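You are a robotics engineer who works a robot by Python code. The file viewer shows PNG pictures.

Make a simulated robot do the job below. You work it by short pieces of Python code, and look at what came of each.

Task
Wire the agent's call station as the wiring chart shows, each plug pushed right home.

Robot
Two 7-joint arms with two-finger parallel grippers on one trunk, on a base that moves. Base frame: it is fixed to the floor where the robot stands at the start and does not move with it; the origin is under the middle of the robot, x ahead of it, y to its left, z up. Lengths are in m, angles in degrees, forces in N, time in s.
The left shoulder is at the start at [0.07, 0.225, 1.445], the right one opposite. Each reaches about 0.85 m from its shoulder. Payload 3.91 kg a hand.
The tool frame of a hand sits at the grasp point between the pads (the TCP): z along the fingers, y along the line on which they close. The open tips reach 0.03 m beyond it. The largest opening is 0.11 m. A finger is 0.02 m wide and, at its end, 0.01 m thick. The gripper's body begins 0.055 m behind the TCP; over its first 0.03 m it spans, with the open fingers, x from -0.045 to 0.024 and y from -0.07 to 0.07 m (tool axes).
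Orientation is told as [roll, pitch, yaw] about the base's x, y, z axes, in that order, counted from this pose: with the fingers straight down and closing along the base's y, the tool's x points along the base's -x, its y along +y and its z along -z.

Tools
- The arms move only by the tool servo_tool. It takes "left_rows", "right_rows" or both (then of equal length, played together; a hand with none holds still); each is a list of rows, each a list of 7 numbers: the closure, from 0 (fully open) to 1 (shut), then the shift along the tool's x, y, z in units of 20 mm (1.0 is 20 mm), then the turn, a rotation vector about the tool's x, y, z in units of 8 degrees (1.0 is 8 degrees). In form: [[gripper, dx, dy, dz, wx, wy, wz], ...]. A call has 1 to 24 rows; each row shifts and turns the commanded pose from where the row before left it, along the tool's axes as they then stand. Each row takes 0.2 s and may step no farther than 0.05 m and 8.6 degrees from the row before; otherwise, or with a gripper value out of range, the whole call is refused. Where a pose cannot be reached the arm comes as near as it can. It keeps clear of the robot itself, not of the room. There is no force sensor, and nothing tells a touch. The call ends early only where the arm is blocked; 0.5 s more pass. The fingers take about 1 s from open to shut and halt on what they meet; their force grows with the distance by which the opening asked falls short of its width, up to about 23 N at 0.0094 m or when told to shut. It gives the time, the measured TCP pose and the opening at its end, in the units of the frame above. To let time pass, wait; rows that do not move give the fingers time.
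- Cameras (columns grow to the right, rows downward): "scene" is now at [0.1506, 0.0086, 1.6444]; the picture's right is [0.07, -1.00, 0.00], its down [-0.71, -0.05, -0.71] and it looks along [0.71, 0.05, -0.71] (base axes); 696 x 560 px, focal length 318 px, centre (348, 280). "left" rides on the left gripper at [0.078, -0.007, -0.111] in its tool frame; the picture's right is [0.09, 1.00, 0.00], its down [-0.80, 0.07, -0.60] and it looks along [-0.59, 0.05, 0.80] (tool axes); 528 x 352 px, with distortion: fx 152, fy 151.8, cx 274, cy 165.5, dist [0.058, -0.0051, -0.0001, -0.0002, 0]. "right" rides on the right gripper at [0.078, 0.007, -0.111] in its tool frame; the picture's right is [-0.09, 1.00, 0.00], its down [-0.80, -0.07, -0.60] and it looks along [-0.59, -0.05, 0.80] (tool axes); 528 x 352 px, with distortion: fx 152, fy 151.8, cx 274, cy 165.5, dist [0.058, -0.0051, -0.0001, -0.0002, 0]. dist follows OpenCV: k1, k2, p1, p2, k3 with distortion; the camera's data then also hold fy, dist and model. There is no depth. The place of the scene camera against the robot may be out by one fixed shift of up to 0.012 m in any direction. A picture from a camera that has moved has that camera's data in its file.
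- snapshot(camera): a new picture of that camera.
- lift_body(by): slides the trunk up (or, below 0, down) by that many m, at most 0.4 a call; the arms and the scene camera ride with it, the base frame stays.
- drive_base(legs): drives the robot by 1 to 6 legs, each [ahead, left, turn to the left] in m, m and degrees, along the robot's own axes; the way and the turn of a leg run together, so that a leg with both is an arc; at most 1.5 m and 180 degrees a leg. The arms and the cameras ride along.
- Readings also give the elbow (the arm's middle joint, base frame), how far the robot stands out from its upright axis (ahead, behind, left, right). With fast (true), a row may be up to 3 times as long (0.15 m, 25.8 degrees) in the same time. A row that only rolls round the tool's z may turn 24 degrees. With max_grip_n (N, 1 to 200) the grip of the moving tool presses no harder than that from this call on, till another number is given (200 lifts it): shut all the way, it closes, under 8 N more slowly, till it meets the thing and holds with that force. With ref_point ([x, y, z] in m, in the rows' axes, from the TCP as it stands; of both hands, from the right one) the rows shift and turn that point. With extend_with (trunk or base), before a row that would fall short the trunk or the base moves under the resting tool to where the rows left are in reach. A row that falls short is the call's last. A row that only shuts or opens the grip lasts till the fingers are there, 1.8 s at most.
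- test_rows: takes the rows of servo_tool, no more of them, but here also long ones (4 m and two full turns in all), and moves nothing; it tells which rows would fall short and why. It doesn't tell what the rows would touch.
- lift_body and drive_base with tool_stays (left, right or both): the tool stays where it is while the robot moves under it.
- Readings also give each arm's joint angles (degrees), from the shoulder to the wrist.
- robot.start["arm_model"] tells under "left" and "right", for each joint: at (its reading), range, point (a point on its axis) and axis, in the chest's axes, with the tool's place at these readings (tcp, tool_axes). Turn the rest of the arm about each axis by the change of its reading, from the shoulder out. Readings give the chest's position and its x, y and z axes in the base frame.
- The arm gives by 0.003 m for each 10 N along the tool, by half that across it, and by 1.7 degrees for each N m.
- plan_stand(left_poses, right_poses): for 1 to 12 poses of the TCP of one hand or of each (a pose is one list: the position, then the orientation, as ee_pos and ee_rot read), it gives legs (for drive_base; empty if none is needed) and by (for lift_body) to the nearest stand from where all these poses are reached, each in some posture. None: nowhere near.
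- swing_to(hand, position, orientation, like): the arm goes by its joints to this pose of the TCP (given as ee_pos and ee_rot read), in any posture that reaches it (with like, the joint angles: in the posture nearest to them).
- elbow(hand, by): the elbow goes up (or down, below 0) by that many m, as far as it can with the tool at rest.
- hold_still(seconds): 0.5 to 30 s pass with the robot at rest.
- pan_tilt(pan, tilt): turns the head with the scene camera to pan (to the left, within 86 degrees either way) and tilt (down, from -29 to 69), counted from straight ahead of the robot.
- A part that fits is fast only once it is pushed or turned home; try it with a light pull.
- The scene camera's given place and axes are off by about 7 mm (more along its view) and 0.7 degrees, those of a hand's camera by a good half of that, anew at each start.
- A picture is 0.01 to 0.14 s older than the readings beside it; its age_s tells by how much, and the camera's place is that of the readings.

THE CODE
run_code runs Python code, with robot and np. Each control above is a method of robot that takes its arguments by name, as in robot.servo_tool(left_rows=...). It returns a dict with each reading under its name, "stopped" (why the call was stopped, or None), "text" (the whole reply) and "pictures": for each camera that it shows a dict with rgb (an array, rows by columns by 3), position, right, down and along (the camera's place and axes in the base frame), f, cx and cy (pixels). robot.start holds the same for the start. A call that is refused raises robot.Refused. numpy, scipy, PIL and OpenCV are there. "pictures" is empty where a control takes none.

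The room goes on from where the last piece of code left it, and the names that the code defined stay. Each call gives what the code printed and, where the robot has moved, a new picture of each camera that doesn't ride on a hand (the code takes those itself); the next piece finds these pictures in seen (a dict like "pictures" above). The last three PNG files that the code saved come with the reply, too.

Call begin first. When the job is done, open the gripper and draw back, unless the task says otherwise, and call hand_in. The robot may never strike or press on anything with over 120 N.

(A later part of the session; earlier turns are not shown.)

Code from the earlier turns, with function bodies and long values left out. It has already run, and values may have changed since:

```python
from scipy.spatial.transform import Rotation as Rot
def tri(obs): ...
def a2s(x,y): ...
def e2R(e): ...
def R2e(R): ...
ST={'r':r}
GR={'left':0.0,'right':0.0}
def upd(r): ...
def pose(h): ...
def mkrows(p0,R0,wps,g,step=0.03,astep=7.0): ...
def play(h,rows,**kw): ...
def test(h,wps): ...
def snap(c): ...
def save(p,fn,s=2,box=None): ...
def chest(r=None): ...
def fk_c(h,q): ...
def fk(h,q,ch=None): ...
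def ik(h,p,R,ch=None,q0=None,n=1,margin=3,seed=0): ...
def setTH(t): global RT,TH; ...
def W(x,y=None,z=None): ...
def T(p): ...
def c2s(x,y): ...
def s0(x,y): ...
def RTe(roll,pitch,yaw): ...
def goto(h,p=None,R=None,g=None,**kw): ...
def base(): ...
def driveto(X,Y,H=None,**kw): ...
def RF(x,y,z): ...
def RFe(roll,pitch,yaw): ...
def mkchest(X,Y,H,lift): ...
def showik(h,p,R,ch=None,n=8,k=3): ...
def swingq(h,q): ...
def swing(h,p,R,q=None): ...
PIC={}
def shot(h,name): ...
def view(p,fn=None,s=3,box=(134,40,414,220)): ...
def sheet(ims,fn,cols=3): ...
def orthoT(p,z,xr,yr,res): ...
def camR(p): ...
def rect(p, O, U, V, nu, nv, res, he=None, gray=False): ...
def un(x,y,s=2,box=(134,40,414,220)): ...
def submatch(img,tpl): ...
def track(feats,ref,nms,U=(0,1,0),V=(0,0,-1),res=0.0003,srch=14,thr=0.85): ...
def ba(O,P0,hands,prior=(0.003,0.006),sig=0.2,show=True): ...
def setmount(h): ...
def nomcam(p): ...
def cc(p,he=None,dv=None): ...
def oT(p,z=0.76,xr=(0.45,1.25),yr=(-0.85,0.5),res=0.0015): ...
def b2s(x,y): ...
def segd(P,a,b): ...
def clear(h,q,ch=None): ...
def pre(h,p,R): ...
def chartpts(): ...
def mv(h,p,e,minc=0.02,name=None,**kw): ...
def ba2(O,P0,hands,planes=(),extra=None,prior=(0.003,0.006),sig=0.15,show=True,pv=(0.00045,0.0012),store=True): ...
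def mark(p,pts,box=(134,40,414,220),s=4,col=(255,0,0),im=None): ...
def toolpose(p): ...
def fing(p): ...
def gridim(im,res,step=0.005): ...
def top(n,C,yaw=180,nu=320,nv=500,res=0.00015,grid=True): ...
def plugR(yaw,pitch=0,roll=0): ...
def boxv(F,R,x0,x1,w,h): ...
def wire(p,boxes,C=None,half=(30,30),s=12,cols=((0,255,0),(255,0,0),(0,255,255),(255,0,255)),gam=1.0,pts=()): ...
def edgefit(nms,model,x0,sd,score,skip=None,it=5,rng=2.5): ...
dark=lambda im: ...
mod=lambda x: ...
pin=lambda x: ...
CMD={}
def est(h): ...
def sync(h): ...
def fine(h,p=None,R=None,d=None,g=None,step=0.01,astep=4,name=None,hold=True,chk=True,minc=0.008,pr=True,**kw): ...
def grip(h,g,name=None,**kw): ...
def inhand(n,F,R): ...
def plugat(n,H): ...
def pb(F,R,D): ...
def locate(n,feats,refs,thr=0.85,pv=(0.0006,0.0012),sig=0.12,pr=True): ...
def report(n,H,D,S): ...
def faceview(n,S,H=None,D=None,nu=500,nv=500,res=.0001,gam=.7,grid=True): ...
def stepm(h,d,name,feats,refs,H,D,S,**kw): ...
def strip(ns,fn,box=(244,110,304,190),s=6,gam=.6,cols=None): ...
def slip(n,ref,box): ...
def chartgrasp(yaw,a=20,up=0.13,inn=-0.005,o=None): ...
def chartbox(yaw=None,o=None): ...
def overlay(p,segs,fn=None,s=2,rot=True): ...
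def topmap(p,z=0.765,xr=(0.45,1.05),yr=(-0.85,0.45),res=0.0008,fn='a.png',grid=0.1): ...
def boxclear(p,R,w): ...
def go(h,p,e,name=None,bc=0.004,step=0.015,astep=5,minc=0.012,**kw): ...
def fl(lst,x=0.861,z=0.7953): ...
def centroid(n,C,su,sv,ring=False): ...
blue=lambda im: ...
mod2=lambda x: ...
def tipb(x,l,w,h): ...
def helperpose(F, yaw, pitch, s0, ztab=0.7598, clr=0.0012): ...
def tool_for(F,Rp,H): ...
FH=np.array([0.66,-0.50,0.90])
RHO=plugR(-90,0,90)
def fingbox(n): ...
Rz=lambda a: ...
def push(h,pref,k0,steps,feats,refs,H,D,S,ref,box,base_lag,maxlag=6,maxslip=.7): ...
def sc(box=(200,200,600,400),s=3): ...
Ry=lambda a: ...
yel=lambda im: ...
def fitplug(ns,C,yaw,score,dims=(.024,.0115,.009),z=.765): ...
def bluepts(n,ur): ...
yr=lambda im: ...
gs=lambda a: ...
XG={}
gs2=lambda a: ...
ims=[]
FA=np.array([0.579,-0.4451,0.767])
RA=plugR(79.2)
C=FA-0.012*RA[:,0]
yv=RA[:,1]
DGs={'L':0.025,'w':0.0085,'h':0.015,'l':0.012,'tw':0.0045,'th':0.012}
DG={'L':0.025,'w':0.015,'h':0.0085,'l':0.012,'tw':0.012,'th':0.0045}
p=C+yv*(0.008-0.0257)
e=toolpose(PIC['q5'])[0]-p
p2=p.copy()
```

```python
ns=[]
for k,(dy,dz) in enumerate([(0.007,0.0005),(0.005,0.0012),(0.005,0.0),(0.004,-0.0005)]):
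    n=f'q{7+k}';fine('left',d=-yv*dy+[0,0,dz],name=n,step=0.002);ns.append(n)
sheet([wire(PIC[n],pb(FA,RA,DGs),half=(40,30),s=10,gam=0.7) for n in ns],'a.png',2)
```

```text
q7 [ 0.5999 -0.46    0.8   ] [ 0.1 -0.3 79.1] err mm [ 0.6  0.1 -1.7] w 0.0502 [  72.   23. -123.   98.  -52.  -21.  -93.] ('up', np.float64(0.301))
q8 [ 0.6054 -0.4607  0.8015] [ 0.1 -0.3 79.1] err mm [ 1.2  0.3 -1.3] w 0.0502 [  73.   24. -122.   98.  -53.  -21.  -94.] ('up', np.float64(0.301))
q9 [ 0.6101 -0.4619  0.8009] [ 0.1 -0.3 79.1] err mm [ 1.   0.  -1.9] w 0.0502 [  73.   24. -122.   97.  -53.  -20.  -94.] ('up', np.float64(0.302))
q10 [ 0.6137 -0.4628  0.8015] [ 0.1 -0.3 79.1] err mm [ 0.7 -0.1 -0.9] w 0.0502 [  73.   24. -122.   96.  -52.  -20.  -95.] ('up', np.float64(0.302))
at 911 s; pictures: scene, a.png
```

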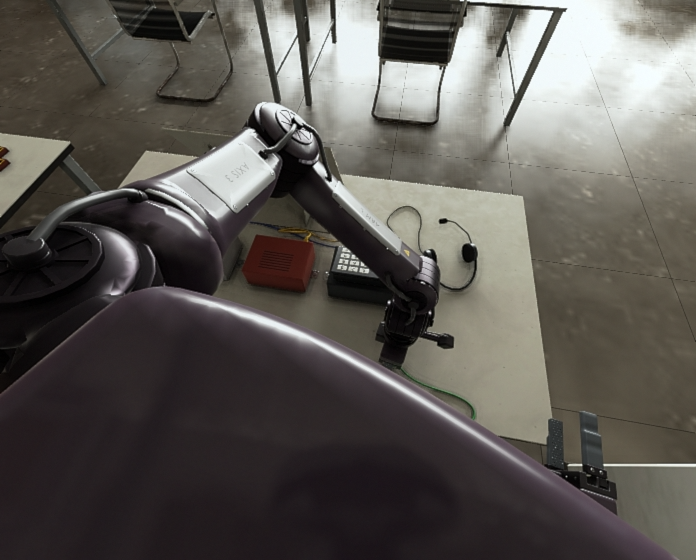

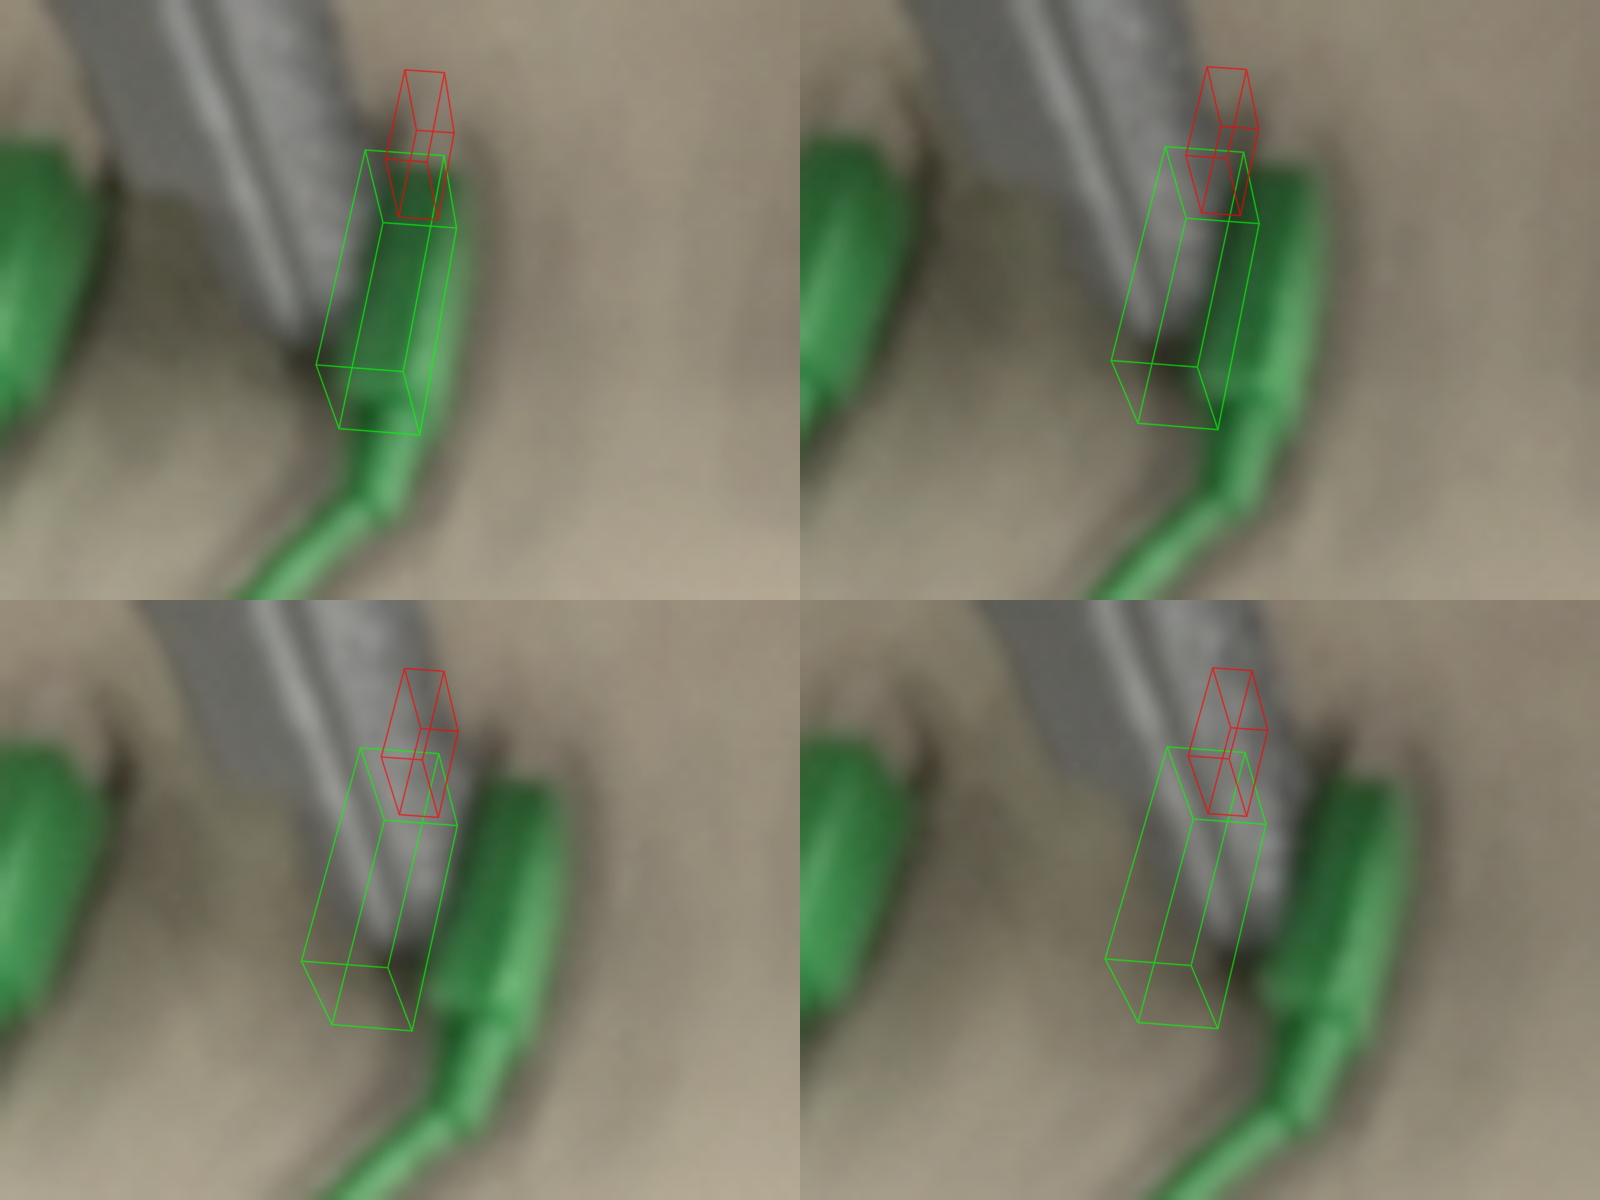

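```python
fine('left',d=yv*0.004,name='_a',step=0.004)
go('left',(0.60,-0.45,0.90),(0,0,100),name='_a',step=0.02)
print([ (j['range']) for j in robot.start['arm_model']['left']['joints']] if 'joints' in robot.start['arm_model']['left'] else robot.start['arm_model']['left'])
print(ST['r']['right_joint angles'],est('right'),R2e(est('right')[1]))
print(RHO, FH)
```

```text
_a [ 0.6092 -0.462   0.8005] [ 0.2 -0.3 79.1] err mm [ 0.1 -0.  -1.8] w 0.0502 [  73.   23. -123.   97.  -52.  -20.  -94.] ('up', np.float64(0.302))
_a [ 0.6018 -0.4498  0.898 ] [ 0.1 -0.3 99.9] err mm [ 1.8  0.2 -2. ] w 0.0502 [  80.   32. -114.  114.  -66.  -19.  -65.] ('up', np.float64(0.318))
{'at': [17.51, 15.59, 40.93, 80.35, -0.63, -103.52, -42.68], 'range': [[-66.0, 170.0], [-23.0, 147.0], [-147.0, 147.0], [2.0, 144.0], [-84.0, 84.0], [-115.0, 115.0], [-172.0, 172.0]], 'point': [[0.0656, 0.1529, 0.0006], [0.0656, 0.2229, 0.0007], [0.0919, 0.2472, -0.0818], [0.1667, 0.3165, -0.2665], [0.3714, 0.5098, -0.2179], [0.425, 0.5592, -0.2], [0.4252, 0.5593, -0.255]], 'axis': [[0.0, -1.0, -0.0014], [0.9527, -0.0004, 0.3038], [-0.2926, -0.27, 0.9173], [0.6859, -0.7277, 0.0046], [-0.1767, -0.1605, 0.9711], [0.678, -0.735, 0.0019], [-0.005, -0.002, 1.0]], 'slides': [False, False, False, False, False, False, False], 'tcp': [0.4259, 0.5596, -0.39], 'tool_axes': [[-1.0, -0.0002, -0.005], [-0.0002, 1.0, 0.002], [0.005, 0.002, -1.0]]}
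[-23.6, 58.6, -56.8, 110.1, 59.6, 18.7, -52.2] (array([ 0.4736, -0.7427,  0.9454]), array([[-0.1213, -0.0007,  0.9926],
       [-0.9926,  0.001 , -0.1213],
       [-0.0009, -1.    , -0.0008]])) [-89.9546  -0.0527  83.03  ]
[[ 0.  0. -1.]
 [-1.  0. -0.]
 [ 0.  1.  0.]] [ 0.66 -0.5   0.9 ]
at 914 s; pictures: scene
```

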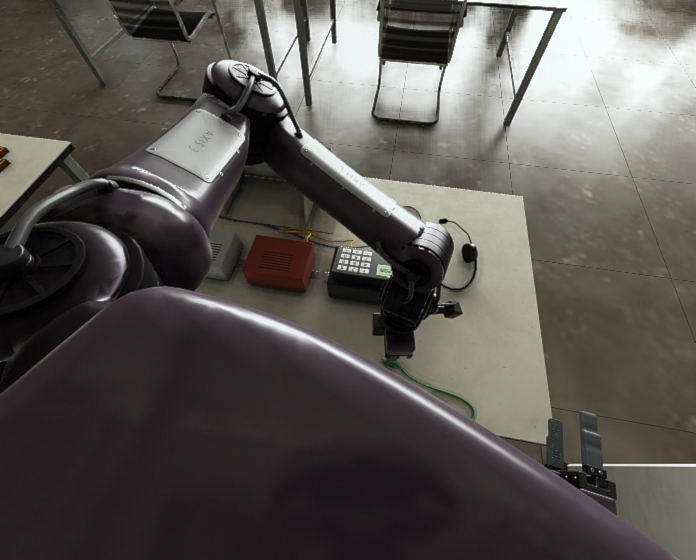

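```python
print(chest()[0][2]-1.445, base())
lift=chest()[0][2]-1.445
ch=mkchest(0.24,-0.45,0,lift)
FA=np.array([0.592,-0.4475,0.767]);RA=plugR(79.2)
ph,Rh=helperpose(FA,79.2,-18,-0.0115,clr=0.0008);print(ph,R2e(Rh))
Hh=(Rh.T@(FA-ph),Rh.T@RA);print(Hh)
FHG=np.array([0.66,-0.40,0.90]);RHG=plugR(90,0,-90)
def simpath(h,q,wps,ch,p0,R0):
    for p,R in wps:
        R=e2R(R) if np.ndim(R)==1 else R;p=np.array(p,float);rv=Rot.from_matrix(R0.T@R).as_rotvec();worst=0
        for s in np.linspace(0,1,7)[1:]:
            e,m,q=ik(h,W(p0+(p-p0)*s),RT@R0@Rot.from_rotvec(rv*s).as_matrix(),ch=ch,q0=q)[0];worst=max(worst,e)
        pts=fk(h,q,ch)[2]@RT
        print(h,p.round(3),R2e(R).round(),'err %.4f lim %.2f'%(worst,m),np.round(q),'elbow',pts[3].round(2),'wrist',pts[5].round(2),clear(h,q,ch));p0,R0=p,R
    return q
q=ST['r']['left_joint angles'];p0,R0,_=fk('left',q,ch);p0=T(p0);R0=RT.T@R0;print(p0,R2e(R0))
q=simpath('left',q,[((0.60,-0.36,0.90),(0,0,190)),((0.60,-0.42,0.87),(0,-18,259)),(ph,Rh),tool_for(FA+[0,0,0.1],RA,Hh),tool_for(FHG,plugR(90,0,-45),Hh),tool_for(FHG,RHG,Hh)],ch,p0,R0)
q=ST['r']['right_joint angles'];p0,R0,_=fk('right',q,ch);p0=T(p0);R0=RT.T@R0;print(p0,R2e(R0))
q=simpath('right',q,[((0.62,-0.65,0.97),(-45,0,100)),((0.64,-0.62,0.97),(0,0,90)),((0.66,-0.422,0.97),(0,0,90)),((0.66,-0.422,0.924),(0,0,90))],ch,p0,R0)
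```

```text
-0.11860000000000004 [  0.2551  -0.4028 -25.1   ]
[ 0.5934 -0.4403  0.7922] [   0.   -18.  -100.8]
(array([0.0009, 0.    , 0.0262]), array([[ 0.9511, -0.    , -0.309 ],
       [-0.    , -1.    ,  0.    ],
       [-0.309 ,  0.    , -0.9511]]))
[ 0.5737 -0.3451  0.8987] [ -0.1577  -0.1387 125.0164]
left [ 0.6  -0.36  0.9 ] [   0.    0. -170.] err 0.0000 lim 0.83 [  80.   29. -112.  108.  -67.  -16.   -2.] elbow [ 0.58 -0.1   1.27] wrist [ 0.6  -0.36  1.09] ('cam', np.float64(0.298))
left [ 0.6  -0.42  0.87] [   0.  -18. -101.] err 0.0000 lim 0.73 [ 59.  34. -93. 101. -59. -17.  47.] elbow [ 0.53 -0.07  1.19] wrist [ 0.61 -0.36  1.05] ('wr', np.float64(0.321))
left [ 0.593 -0.44   0.792] [   0.  -18. -101.] err 0.0000 lim 0.68 [ 42.  27. -84.  87. -55. -25.  32.] elbow [ 0.5  -0.1   1.13] wrist [ 0.6  -0.38  0.97] ('wr', np.float64(0.317))
left [ 0.593 -0.44   0.892] [   0.  -18. -101.] err 0.0000 lim 0.74 [ 64.  31. -96. 104. -60. -16.  54.] elbow [ 0.55 -0.09  1.21] wrist [ 0.6  -0.38  1.07] ('wr', np.float64(0.338))
left [ 0.642 -0.393  0.918] [  46.  -13. -103.] err 0.0000 lim 0.70 [ 15.  48. -72. 120.  18. -48. -31.] elbow [ 0.37 -0.01  1.12] wrist [ 0.51 -0.33  1.05] ('fing', np.float64(0.335))
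left [ 0.635 -0.393  0.9  ] [  90.    0. -108.] err 0.0000 lim 0.57 [-13.  27. -57.  95.  45.  16. -71.] elbow [ 0.26 -0.1   1.06] wrist [ 0.45 -0.33  0.9 ] ('fing', np.float64(0.335))
[ 0.5818 -0.665   0.946 ] [-90.2818   0.0145 108.2192]
right [ 0.62 -0.65  0.97] [-45.   0. 100.] err 0.0000 lim 0.94 [  5.  78. -59. 137.  13. -49. -25.] elbow [ 0.33 -0.96  1.25] wrist [ 0.49 -0.67  1.1 ] ('fing', np.float64(0.514))
right [ 0.64 -0.62  0.97] [ 0.  0. 90.] err 0.0000 lim 0.87 [  93.   44. -113.  114.  -70.   -6.   68.] elbow [ 0.54 -0.87  1.33] wrist [ 0.64 -0.62  1.16] ('body', np.float64(0.419))
right [ 0.66  -0.422  0.97 ] [ 0.  0. 90.] err 0.0000 lim 0.83 [  95.    5. -113.   92.  -67.    4.   87.] elbow [ 0.61 -0.68  1.34] wrist [ 0.66 -0.42  1.16] ('body', np.float64(0.275))
right [ 0.66  -0.422  0.924] [ 0.  0. 90.] err 0.0000 lim 0.84 [  86.    5. -112.   86.  -68.   -3.   82.] elbow [ 0.61 -0.68  1.3 ] wrist [ 0.66 -0.42  1.11] ('body', np.float64(0.273))
at 914 s; pictures: none, as the robot has not moved
```

```python
driveto(0.24,-0.45,0);sync('left');sync('right');print(CMD['left'][0],R2e(CMD['left'][1]),CMD['right'][0],R2e(CMD['right'][1]))
go('left',(0.60,-0.36,0.90),(0,0,190),name='_a',step=0.025,astep=7)
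go('left',(0.596,-0.425,0.845),(0,-18,259.2),name='q11',step=0.025,astep=7)
upd(robot.pan_tilt(pan=0,tilt=62))
view(PIC['q11'],'b.png',s=5,box=(174,40,374,200))
```

```text
base [ 0.2405 -0.4498 -0.3   ]
[ 0.5754 -0.3481  0.8969] [  0.1013  -0.2219 124.7079] [ 0.5817 -0.6677  0.9448] [-90.0077  -0.1311 107.8449]
_a [ 0.5994 -0.3588  0.9004] [   0.1   -0.1 -170.1] err mm [-0.6  1.2  0.4] w 0.0502 [  74.   31. -105.  109.  -72.  -20.   -4.] ('cam', np.float64(0.301))
q11 [ 0.5952 -0.4246  0.847 ] [   0.3  -18.2 -100.8] err mm [-0.8  0.4  2. ] w 0.0502 [ 56.  33. -93.  99. -56. -20.  45.] ('wr', np.float64(0.323))
at 925 s; pictures: scene, b.png
```

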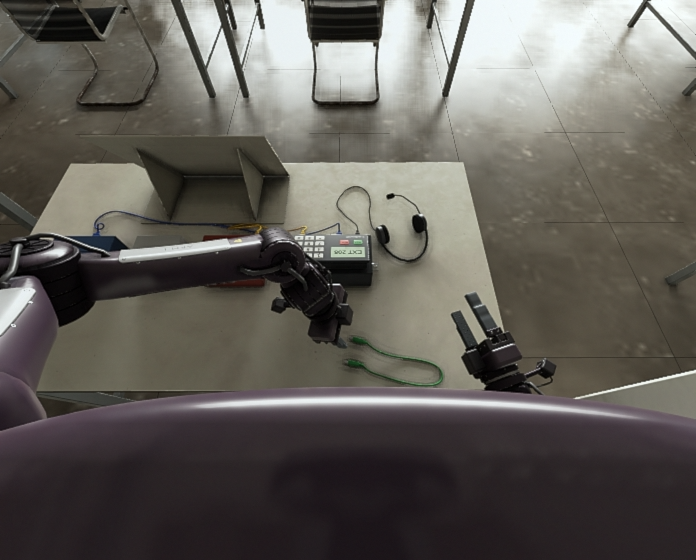

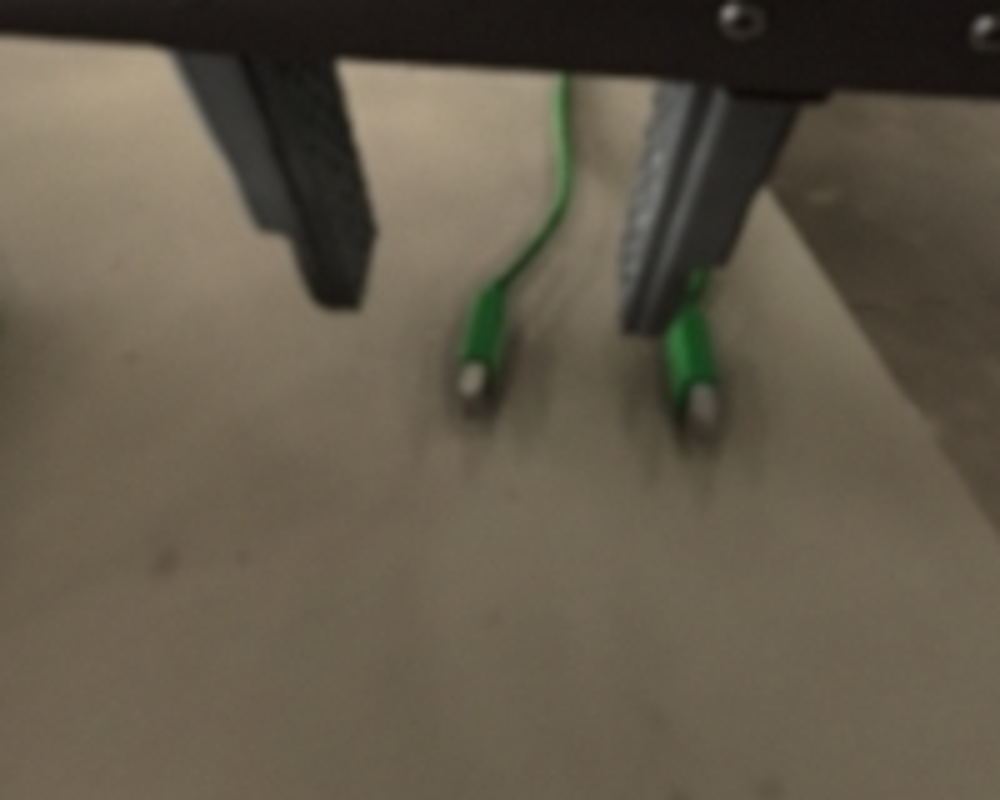

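```python
go('left',(0.594,-0.44,0.815),(0,0,225),name='q12',step=0.015,astep=7)
go('left',(0.594,-0.44,0.815),(0,0,290),name='q13',step=0.015,astep=7)
go('left',(0.594,-0.44,0.812),(0,-18,259.2),name='q14',step=0.015,astep=7)
x=edgefit(['q12','q13','q14'],mod2,np.array([0.592,-0.4475,0.767,79.2,0.0255,0.009,0.015,0,0]),[.003,.003,.0003,5,.0003,.0003,.0003,2,.5],gs2,rng=3,skip=lambda a,b:a>=4 and b>=4);print(x)
sheet([wire(PIC[n],[mod2(x),tipb(x,0.012,0.0045,0.012)],half=(26,28),s=12,gam=0.7) for n in ['q12','q13','q14']],'a.png',3)
```

```text
q12 [ 0.5935 -0.4401  0.8163] [   0.1    0.1 -134.8] err mm [-0.5 -0.1  1.3] w 0.0502 [  62.   14. -104.   88.  -67.  -27.   27.] ('cam', np.float64(0.348))
q13 [ 0.5941 -0.4395  0.8154] [ -0.1   0.  -70.3] err mm [0.1 0.5 0.4] w 0.0502 [ 52.  16. -91.  86. -73. -35.  85.] ('body', np.float64(0.336))
q14 [ 0.5945 -0.4401  0.8126] [  -0.1  -17.9 -100.7] err mm [ 0.5 -0.1  0.6] w 0.0502 [ 54.  28. -96.  92. -52. -20.  42.] ('wr', np.float64(0.322))
edges 118 rms 0.7097020210861832
[ 0.5954 -0.4533  0.7658 77.4178  0.0255  0.0091  0.0153 -2.352  -0.3417]
at 932 s; pictures: scene, a.png
```

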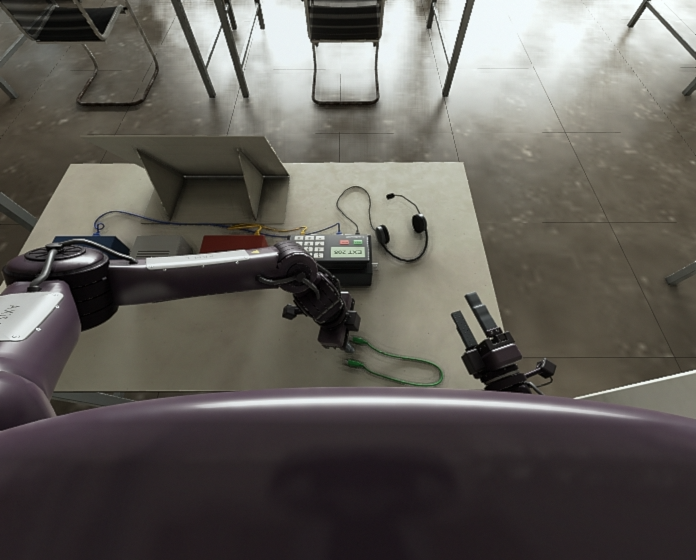

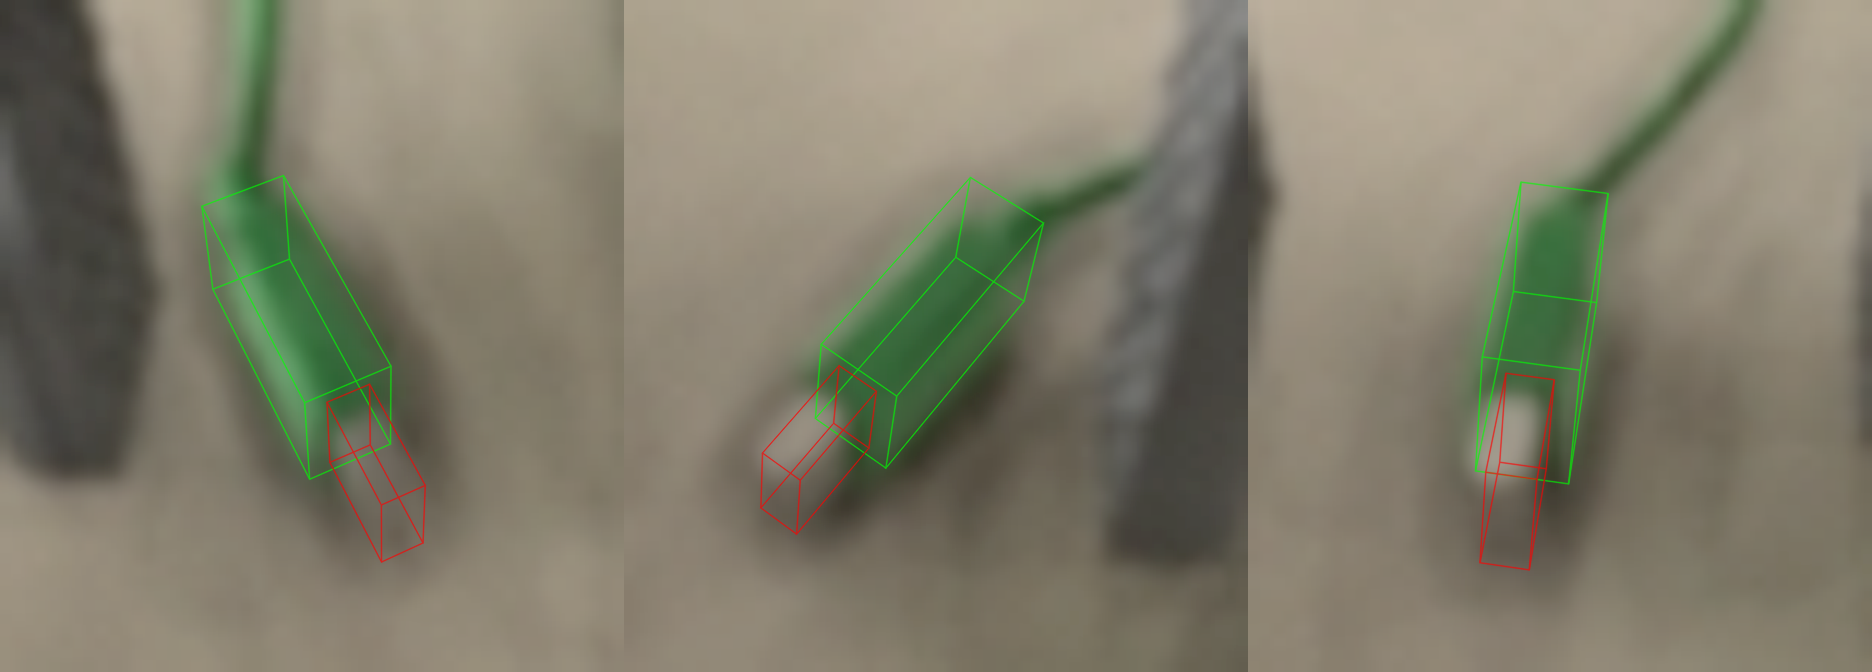

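```python
FA=np.array([0.5958,-0.4515,0.7672]);RA=plugR(77.6)
ph,Rh=helperpose(FA,77.6,-18,-0.0115,clr=0.0012);print(ph)
grip('left',0.78)
fine('left',ph+[0,0,0.010],Rh,name='q15',step=0.006)
e=toolpose(PIC['q15'])[0]-CMD['left'][0]
fine('left',ph+[0,0,0.003]-e*0.7,Rh,name='q16',step=0.004)
print(inhand('q16',FA,RA))
sheet([wire(PIC[n],pb(FA,RA,DGs)+fingbox(n),half=(36,32),s=12,gam=0.7) for n in ['q15','q16']],'a.png',2)
```

```text
[ 0.5974 -0.4444  0.7926]
 [ 0.5944 -0.4399  0.812 ] err mm [ 0.4  0.1 -0. ] w 0.0242
q15 [ 0.5977 -0.4441  0.8027] [  -0.2  -17.8 -102. ] err mm [0.3 0.3 0. ] w 0.0242 [ 53.  26. -96.  89. -52. -19.  40.] ('wr', np.float64(0.32))
q16 [ 0.5976 -0.4442  0.7965] [  -0.2  -17.8 -102. ] err mm [0.4 0.3 0.9] w 0.0242 [ 53.  26. -96.  88. -51. -19.  39.] ('wr', np.float64(0.32))
(array([ 0.0018, -0.0001,  0.0302]), array([[ 0.9522,  0.0068, -0.3053],
       [ 0.0061, -1.    , -0.0035],
       [-0.3053,  0.0015, -0.9522]]))
at 936 s; pictures: scene, a.png
```

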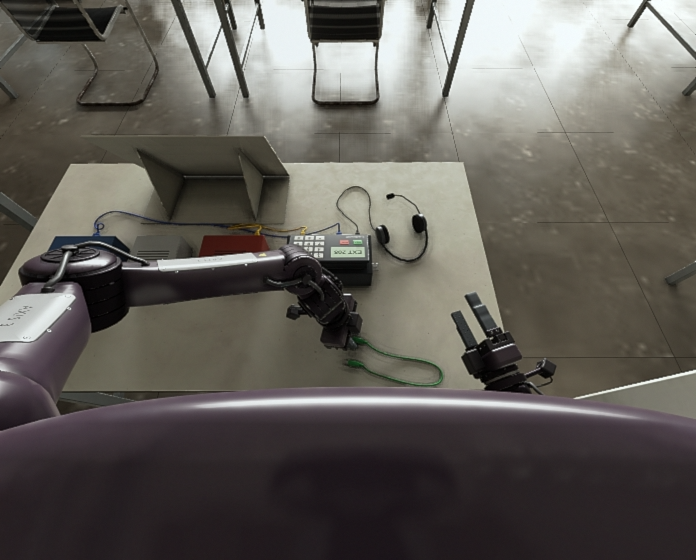

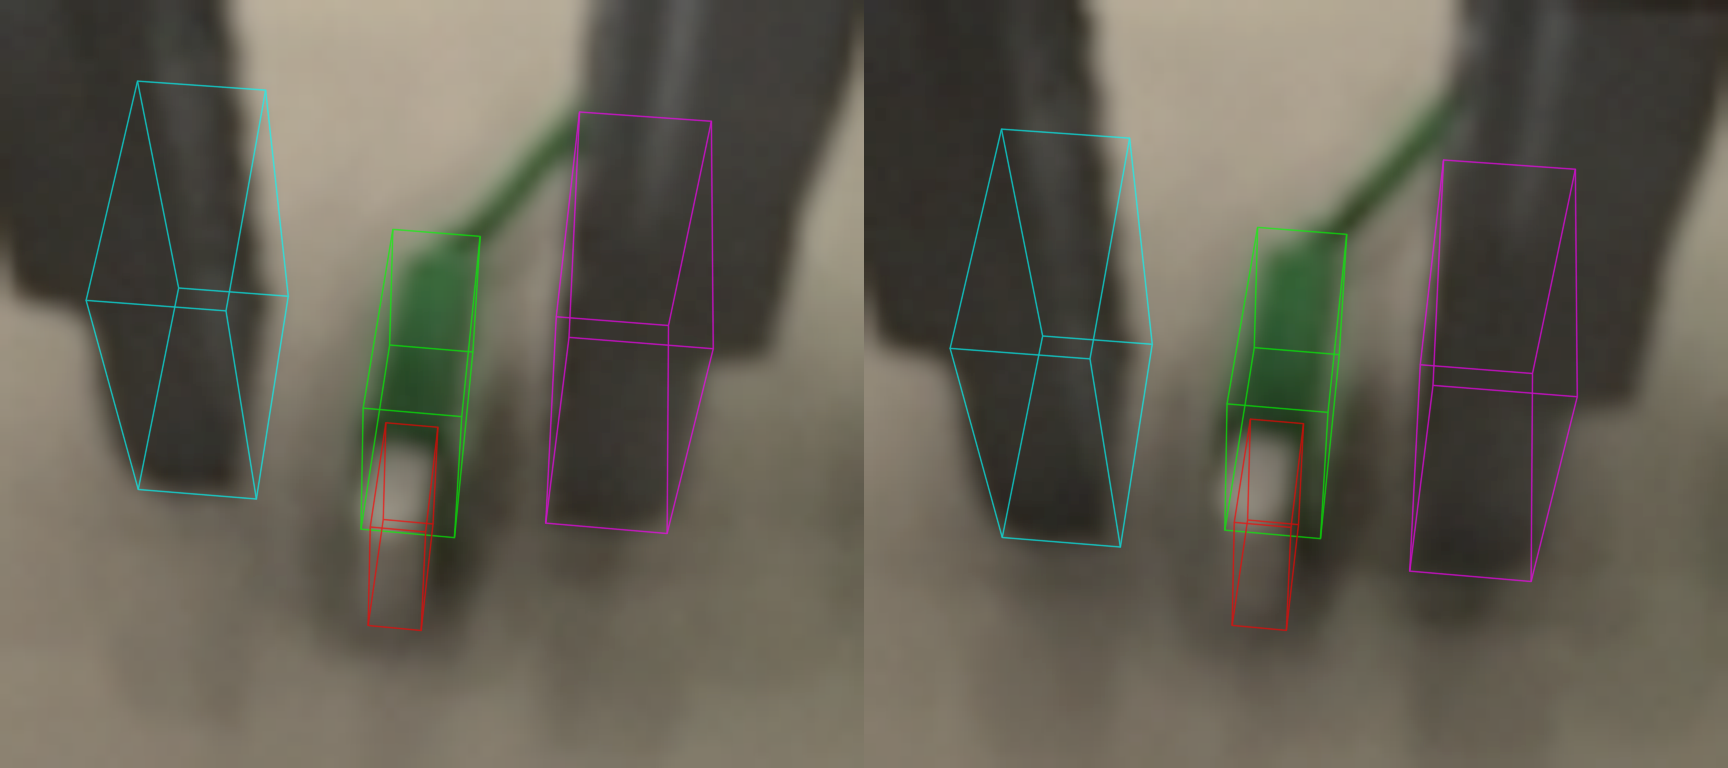

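```python
fine('left',d=[0.0001,0.0003,-0.0036],name='q17',step=0.003)
grip('left',0.88,'q18');grip('left',1.0,'q19')
HhA=inhand('q19',FA,RA);print(HhA)
fine('left',d=[0,0,0.03],name='q20',step=0.008)
sheet([wire(PIC[n],pb(*(plugat(n,HhA) if n=='q20' else (FA,RA)),DGs),half=(26,30),s=12,gam=0.6) for n in ['q17','q19','q20']],'a.png',3)
```

```text
q17 [ 0.5973 -0.4451  0.7934] [  -0.2  -17.8 -102. ] err mm [ 0.  -0.8  1.4] w 0.0242 [ 52.  26. -97.  88. -50. -19.  39.] ('wr', np.float64(0.32))
q18 [ 0.5969 -0.4447  0.7931] err mm [-0.4 -0.4  1.1] w 0.0134
q19 [ 0.5976 -0.4446  0.7926] err mm [ 0.4 -0.3  0.6] w 0.0079
(array([ 0.0011, -0.0003,  0.0264]), array([[ 0.9502, -0.0006, -0.3116],
       [-0.0006, -1.    ,  0.0002],
       [-0.3116, -0.    , -0.9502]]))
q20 [ 0.5968 -0.4435  0.8224] [   0.   -18.2 -102.4] err mm [-0.4  0.8  0.4] w 0.0079 [ 54.  28. -95.  93. -54. -19.  41.] ('wr', np.float64(0.321))
at 942 s; pictures: scene, a.png
```

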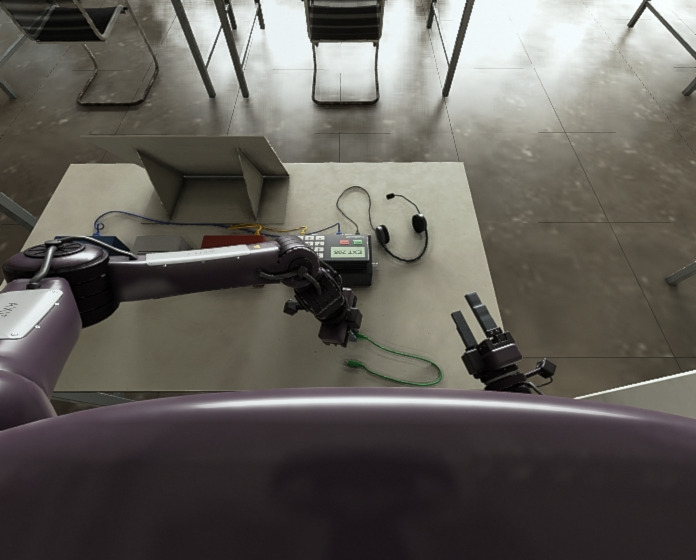

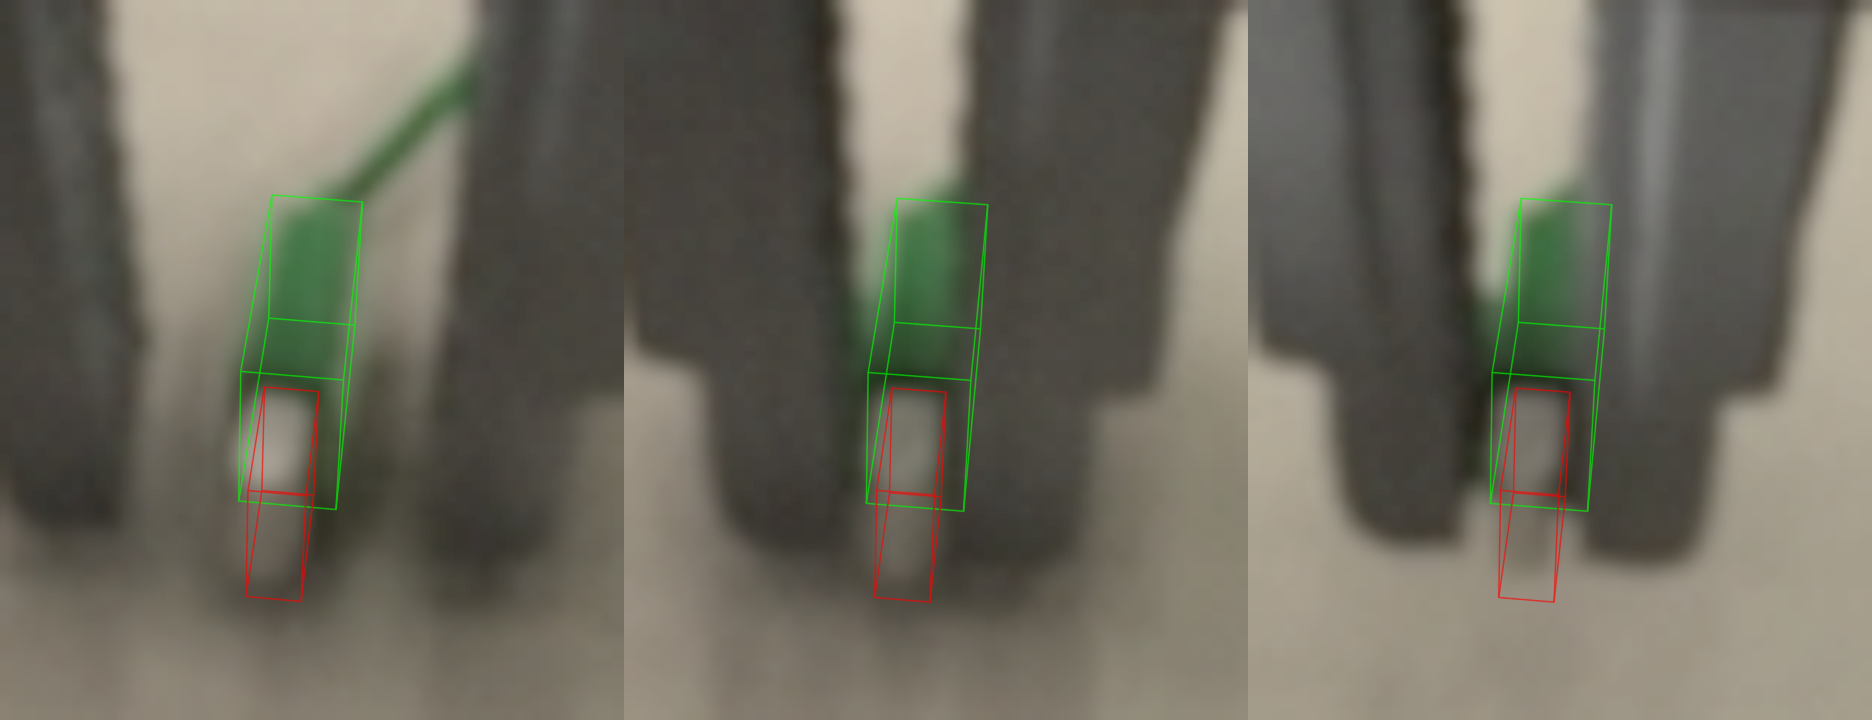

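```python
HhA=(np.array([0.0009,0.0,0.0262]),HhA[1])
p,R=tool_for([0.64,-0.42,0.87],plugR(86),HhA);go('left',p,R,name='_a',step=0.015,astep=6)
p,R=tool_for(FHG,plugR(90,0,-45),HhA);go('left',p,R,name='_a',step=0.015,astep=6)
p,R=tool_for(FHG,RHG,HhA);go('left',p,R,name='q21',step=0.015,astep=6)
print(plugat('q21',HhA))
sheet([wire(PIC[n],pb(*plugat(n,HhA),DGs),half=(26,30),s=12,gam=0.6) for n in ['q20','q21']],'a.png',2)
```

```text
_a [ 0.6395 -0.4132  0.8963] [ -0.1 -17.9 -94. ] err mm [-1.1 -0.4  1.1] w 0.0079 [ 61.  35. -88. 100. -63. -16.  53.] ('body', np.float64(0.288))
_a [ 0.6422 -0.3915  0.9172] [  46.5  -12.7 -103. ] err mm [ 0.   1.2 -0.6] w 0.0079 [  57.   48. -117.  121.   23.  -53.   -4.] ('fing', np.float64(0.339))
q21 [ 0.6343 -0.3922  0.901 ] [  89.8    0.1 -108.2] err mm [-0.5  0.5  1. ] w 0.0079 [  23.   31. -109.   89.   82.   -9.  -52.] ('fing', np.float64(0.341))
(array([ 0.6595, -0.3995,  0.901 ]), array([[ 0.0005, -0.0024, -1.    ],
       [ 1.    ,  0.0027,  0.0005],
       [ 0.0027, -1.    ,  0.0024]]))
at 950 s; pictures: scene, a.png
```

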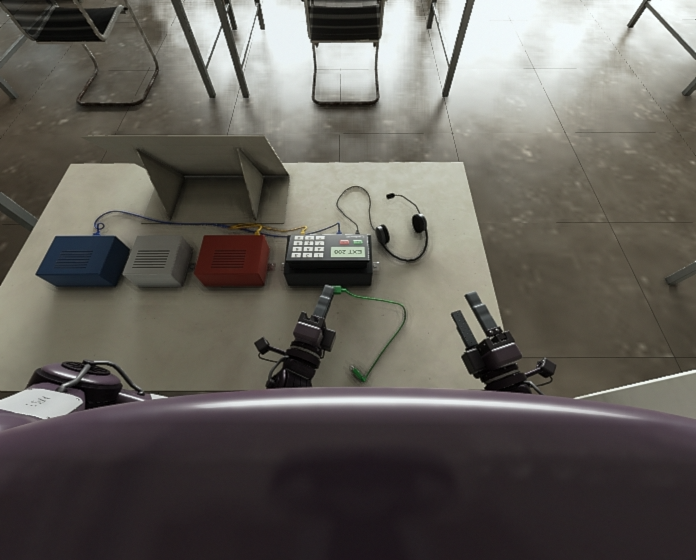

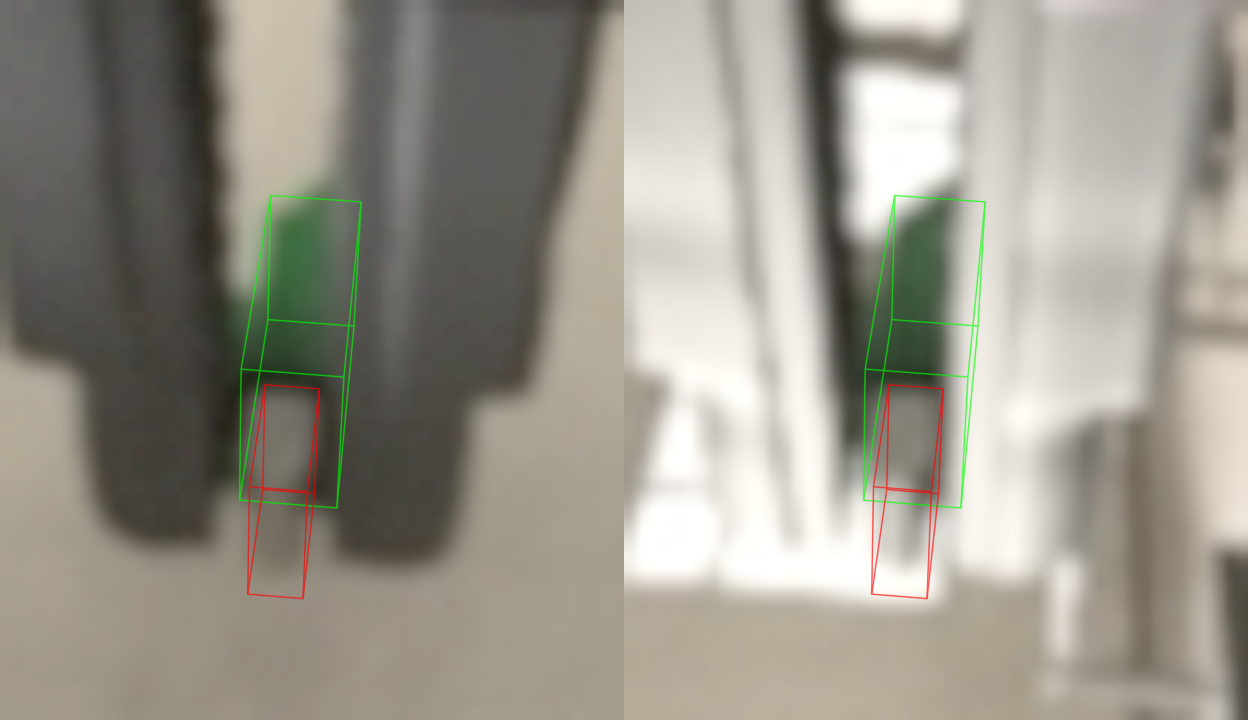

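```python
sync('right');GR['right']=0.62
print(test('right',[(W(0.62,-0.65,0.99),RT@e2R([-45,0,100])),(W(0.64,-0.62,0.99),RT@e2R([0,0,90])),(W(0.66,-0.43,0.98),RT@e2R([0,0,90]))]))
go('right',(0.62,-0.65,0.99),(-45,0,100),name='_a',step=0.02,astep=6)
go('right',(0.64,-0.62,0.99),(0,0,90),name='_a',step=0.02,astep=6)
```

```text
every row is in reach
_a [ 0.6193 -0.6503  0.99  ] [-44.9   0.1  99.9] err mm [-0.7 -0.3 -0. ] w 0.0415 [ -9.  78. -41. 140.   7. -50. -23.] ('fing', np.float64(0.516))
_a [ 0.6402 -0.6182  0.9898] [-0.   0.  89.9] err mm [ 0.2  1.8 -0.2] w 0.0415 [ 78.  47. -91. 114. -84. -11.  67.] ('body', np.float64(0.423))
at 956 s; pictures: scene
```

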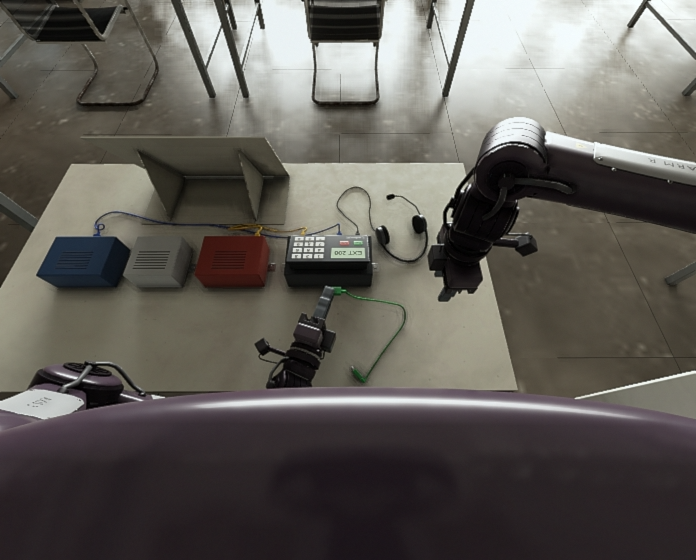

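```python
go('right',(0.66,-0.46,0.975),(0,0,90),name='_a',step=0.02,astep=6)
go('right',(0.66,-0.428,0.955),(0,0,90),name='r0',step=0.01,astep=6)
shot('left','r0l')
Fp,Rp=plugat('r0l',HhA);Rf=Rp@Rot.from_euler('x',90,degrees=True).as_matrix();print(Fp,Rf)
sheet([wire(PIC['r0'],pb(Fp,Rf,DG)+fingbox('r0l'),half=(36,32),s=12,gam=0.7),wire(PIC['r0l'],pb(Fp,Rf,DG)+fingbox('r0'),half=(72,64),s=6,gam=1.0)],'a.png',2)
```

```text
_a [ 0.6615 -0.4594  0.9764] [-0.1  0.1 89.9] err mm [1.5 0.6 1.4] w 0.0415 [  93.   13. -110.   97.  -71.   -0.   83.] ('body', np.float64(0.298))
r0 [ 0.6603 -0.4272  0.9541] [-0.1  0.1 89.9] err mm [ 0.3  0.8 -0.9] w 0.0415 [  90.    7. -110.   91.  -70.   -1.   84.] ('body', np.float64(0.279))
[ 0.6596 -0.3994  0.9012] [[ 0.001  -1.      0.0032]
 [ 1.      0.001   0.0004]
 [-0.0004  0.0032  1.    ]]
at 961 s; pictures: scene, a.png
```

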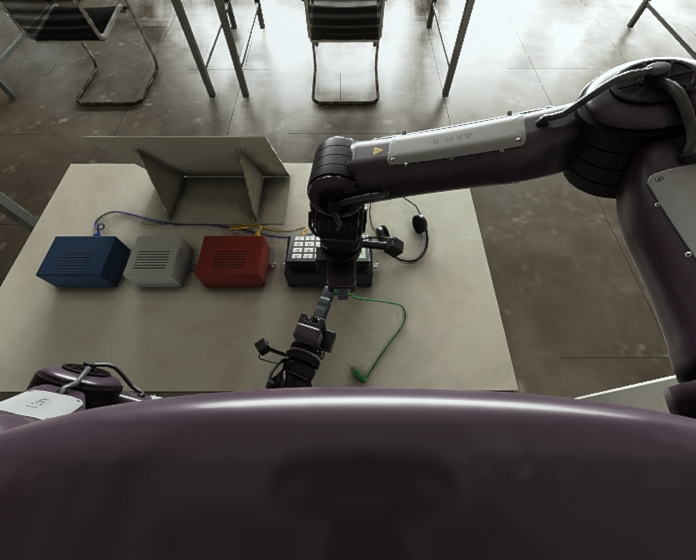

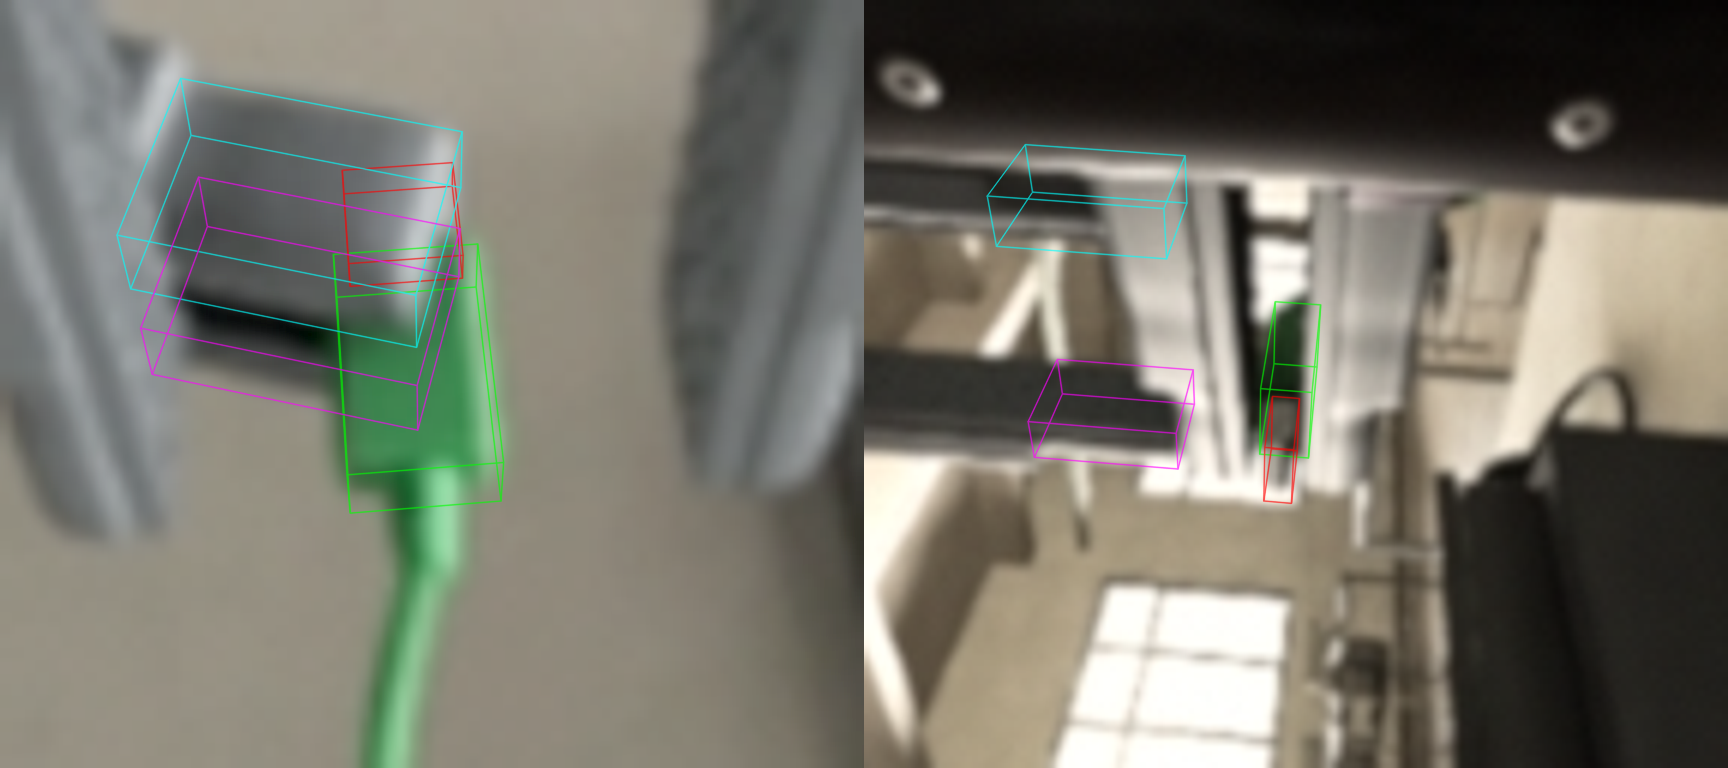

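```python
grip('right',0.72)
def two(n,H,hh='left',D=DG,rot=90,s2=8):
    shot(hh,n+'l');Fp,Rp=plugat(n+'l',H);Rf=Rp@Rot.from_euler('x',rot,degrees=True).as_matrix()
    print('  inhand',inhand(n,Fp,Rf)[0])
    return [wire(PIC[n],pb(Fp,Rf,D)+fingbox(n+'l'),half=(36,32),s=12,gam=0.7),wire(PIC[n+'l'],pb(Fp,Rf,D)+fingbox(n),half=(54,48),s=8,gam=1.0)]
fine('right',(0.6595,-0.4235,0.938),name='r1',step=0.006);ims=two('r1',HhA)
fine('right',(0.6595,-0.4235,0.925),name='r2',step=0.004);ims+=two('r2',HhA)
sheet(ims,'a.png',2)
```

```text
[ 0.6604 -0.4274  0.9545] err mm [ 0.4  0.6 -0.5] w 0.0303
r1 [ 0.6596 -0.4237  0.9373] [ 0.   0.2 89.9] err mm [ 0.1 -0.2 -0.7] w 0.0303 [  88.    6. -111.   89.  -68.   -2.   83.] ('body', np.float64(0.277))
  inhand [-0.0244 -0.      0.036 ]
r2 [ 0.6587 -0.4227  0.9246] [ 0.   0.2 89.9] err mm [-0.8  0.8 -0.4] w 0.0303 [  86.    5. -112.   87.  -67.   -3.   82.] ('body', np.float64(0.276))
  inhand [-0.0233 -0.0009  0.0233]
at 966 s; pictures: scene, a.png
```

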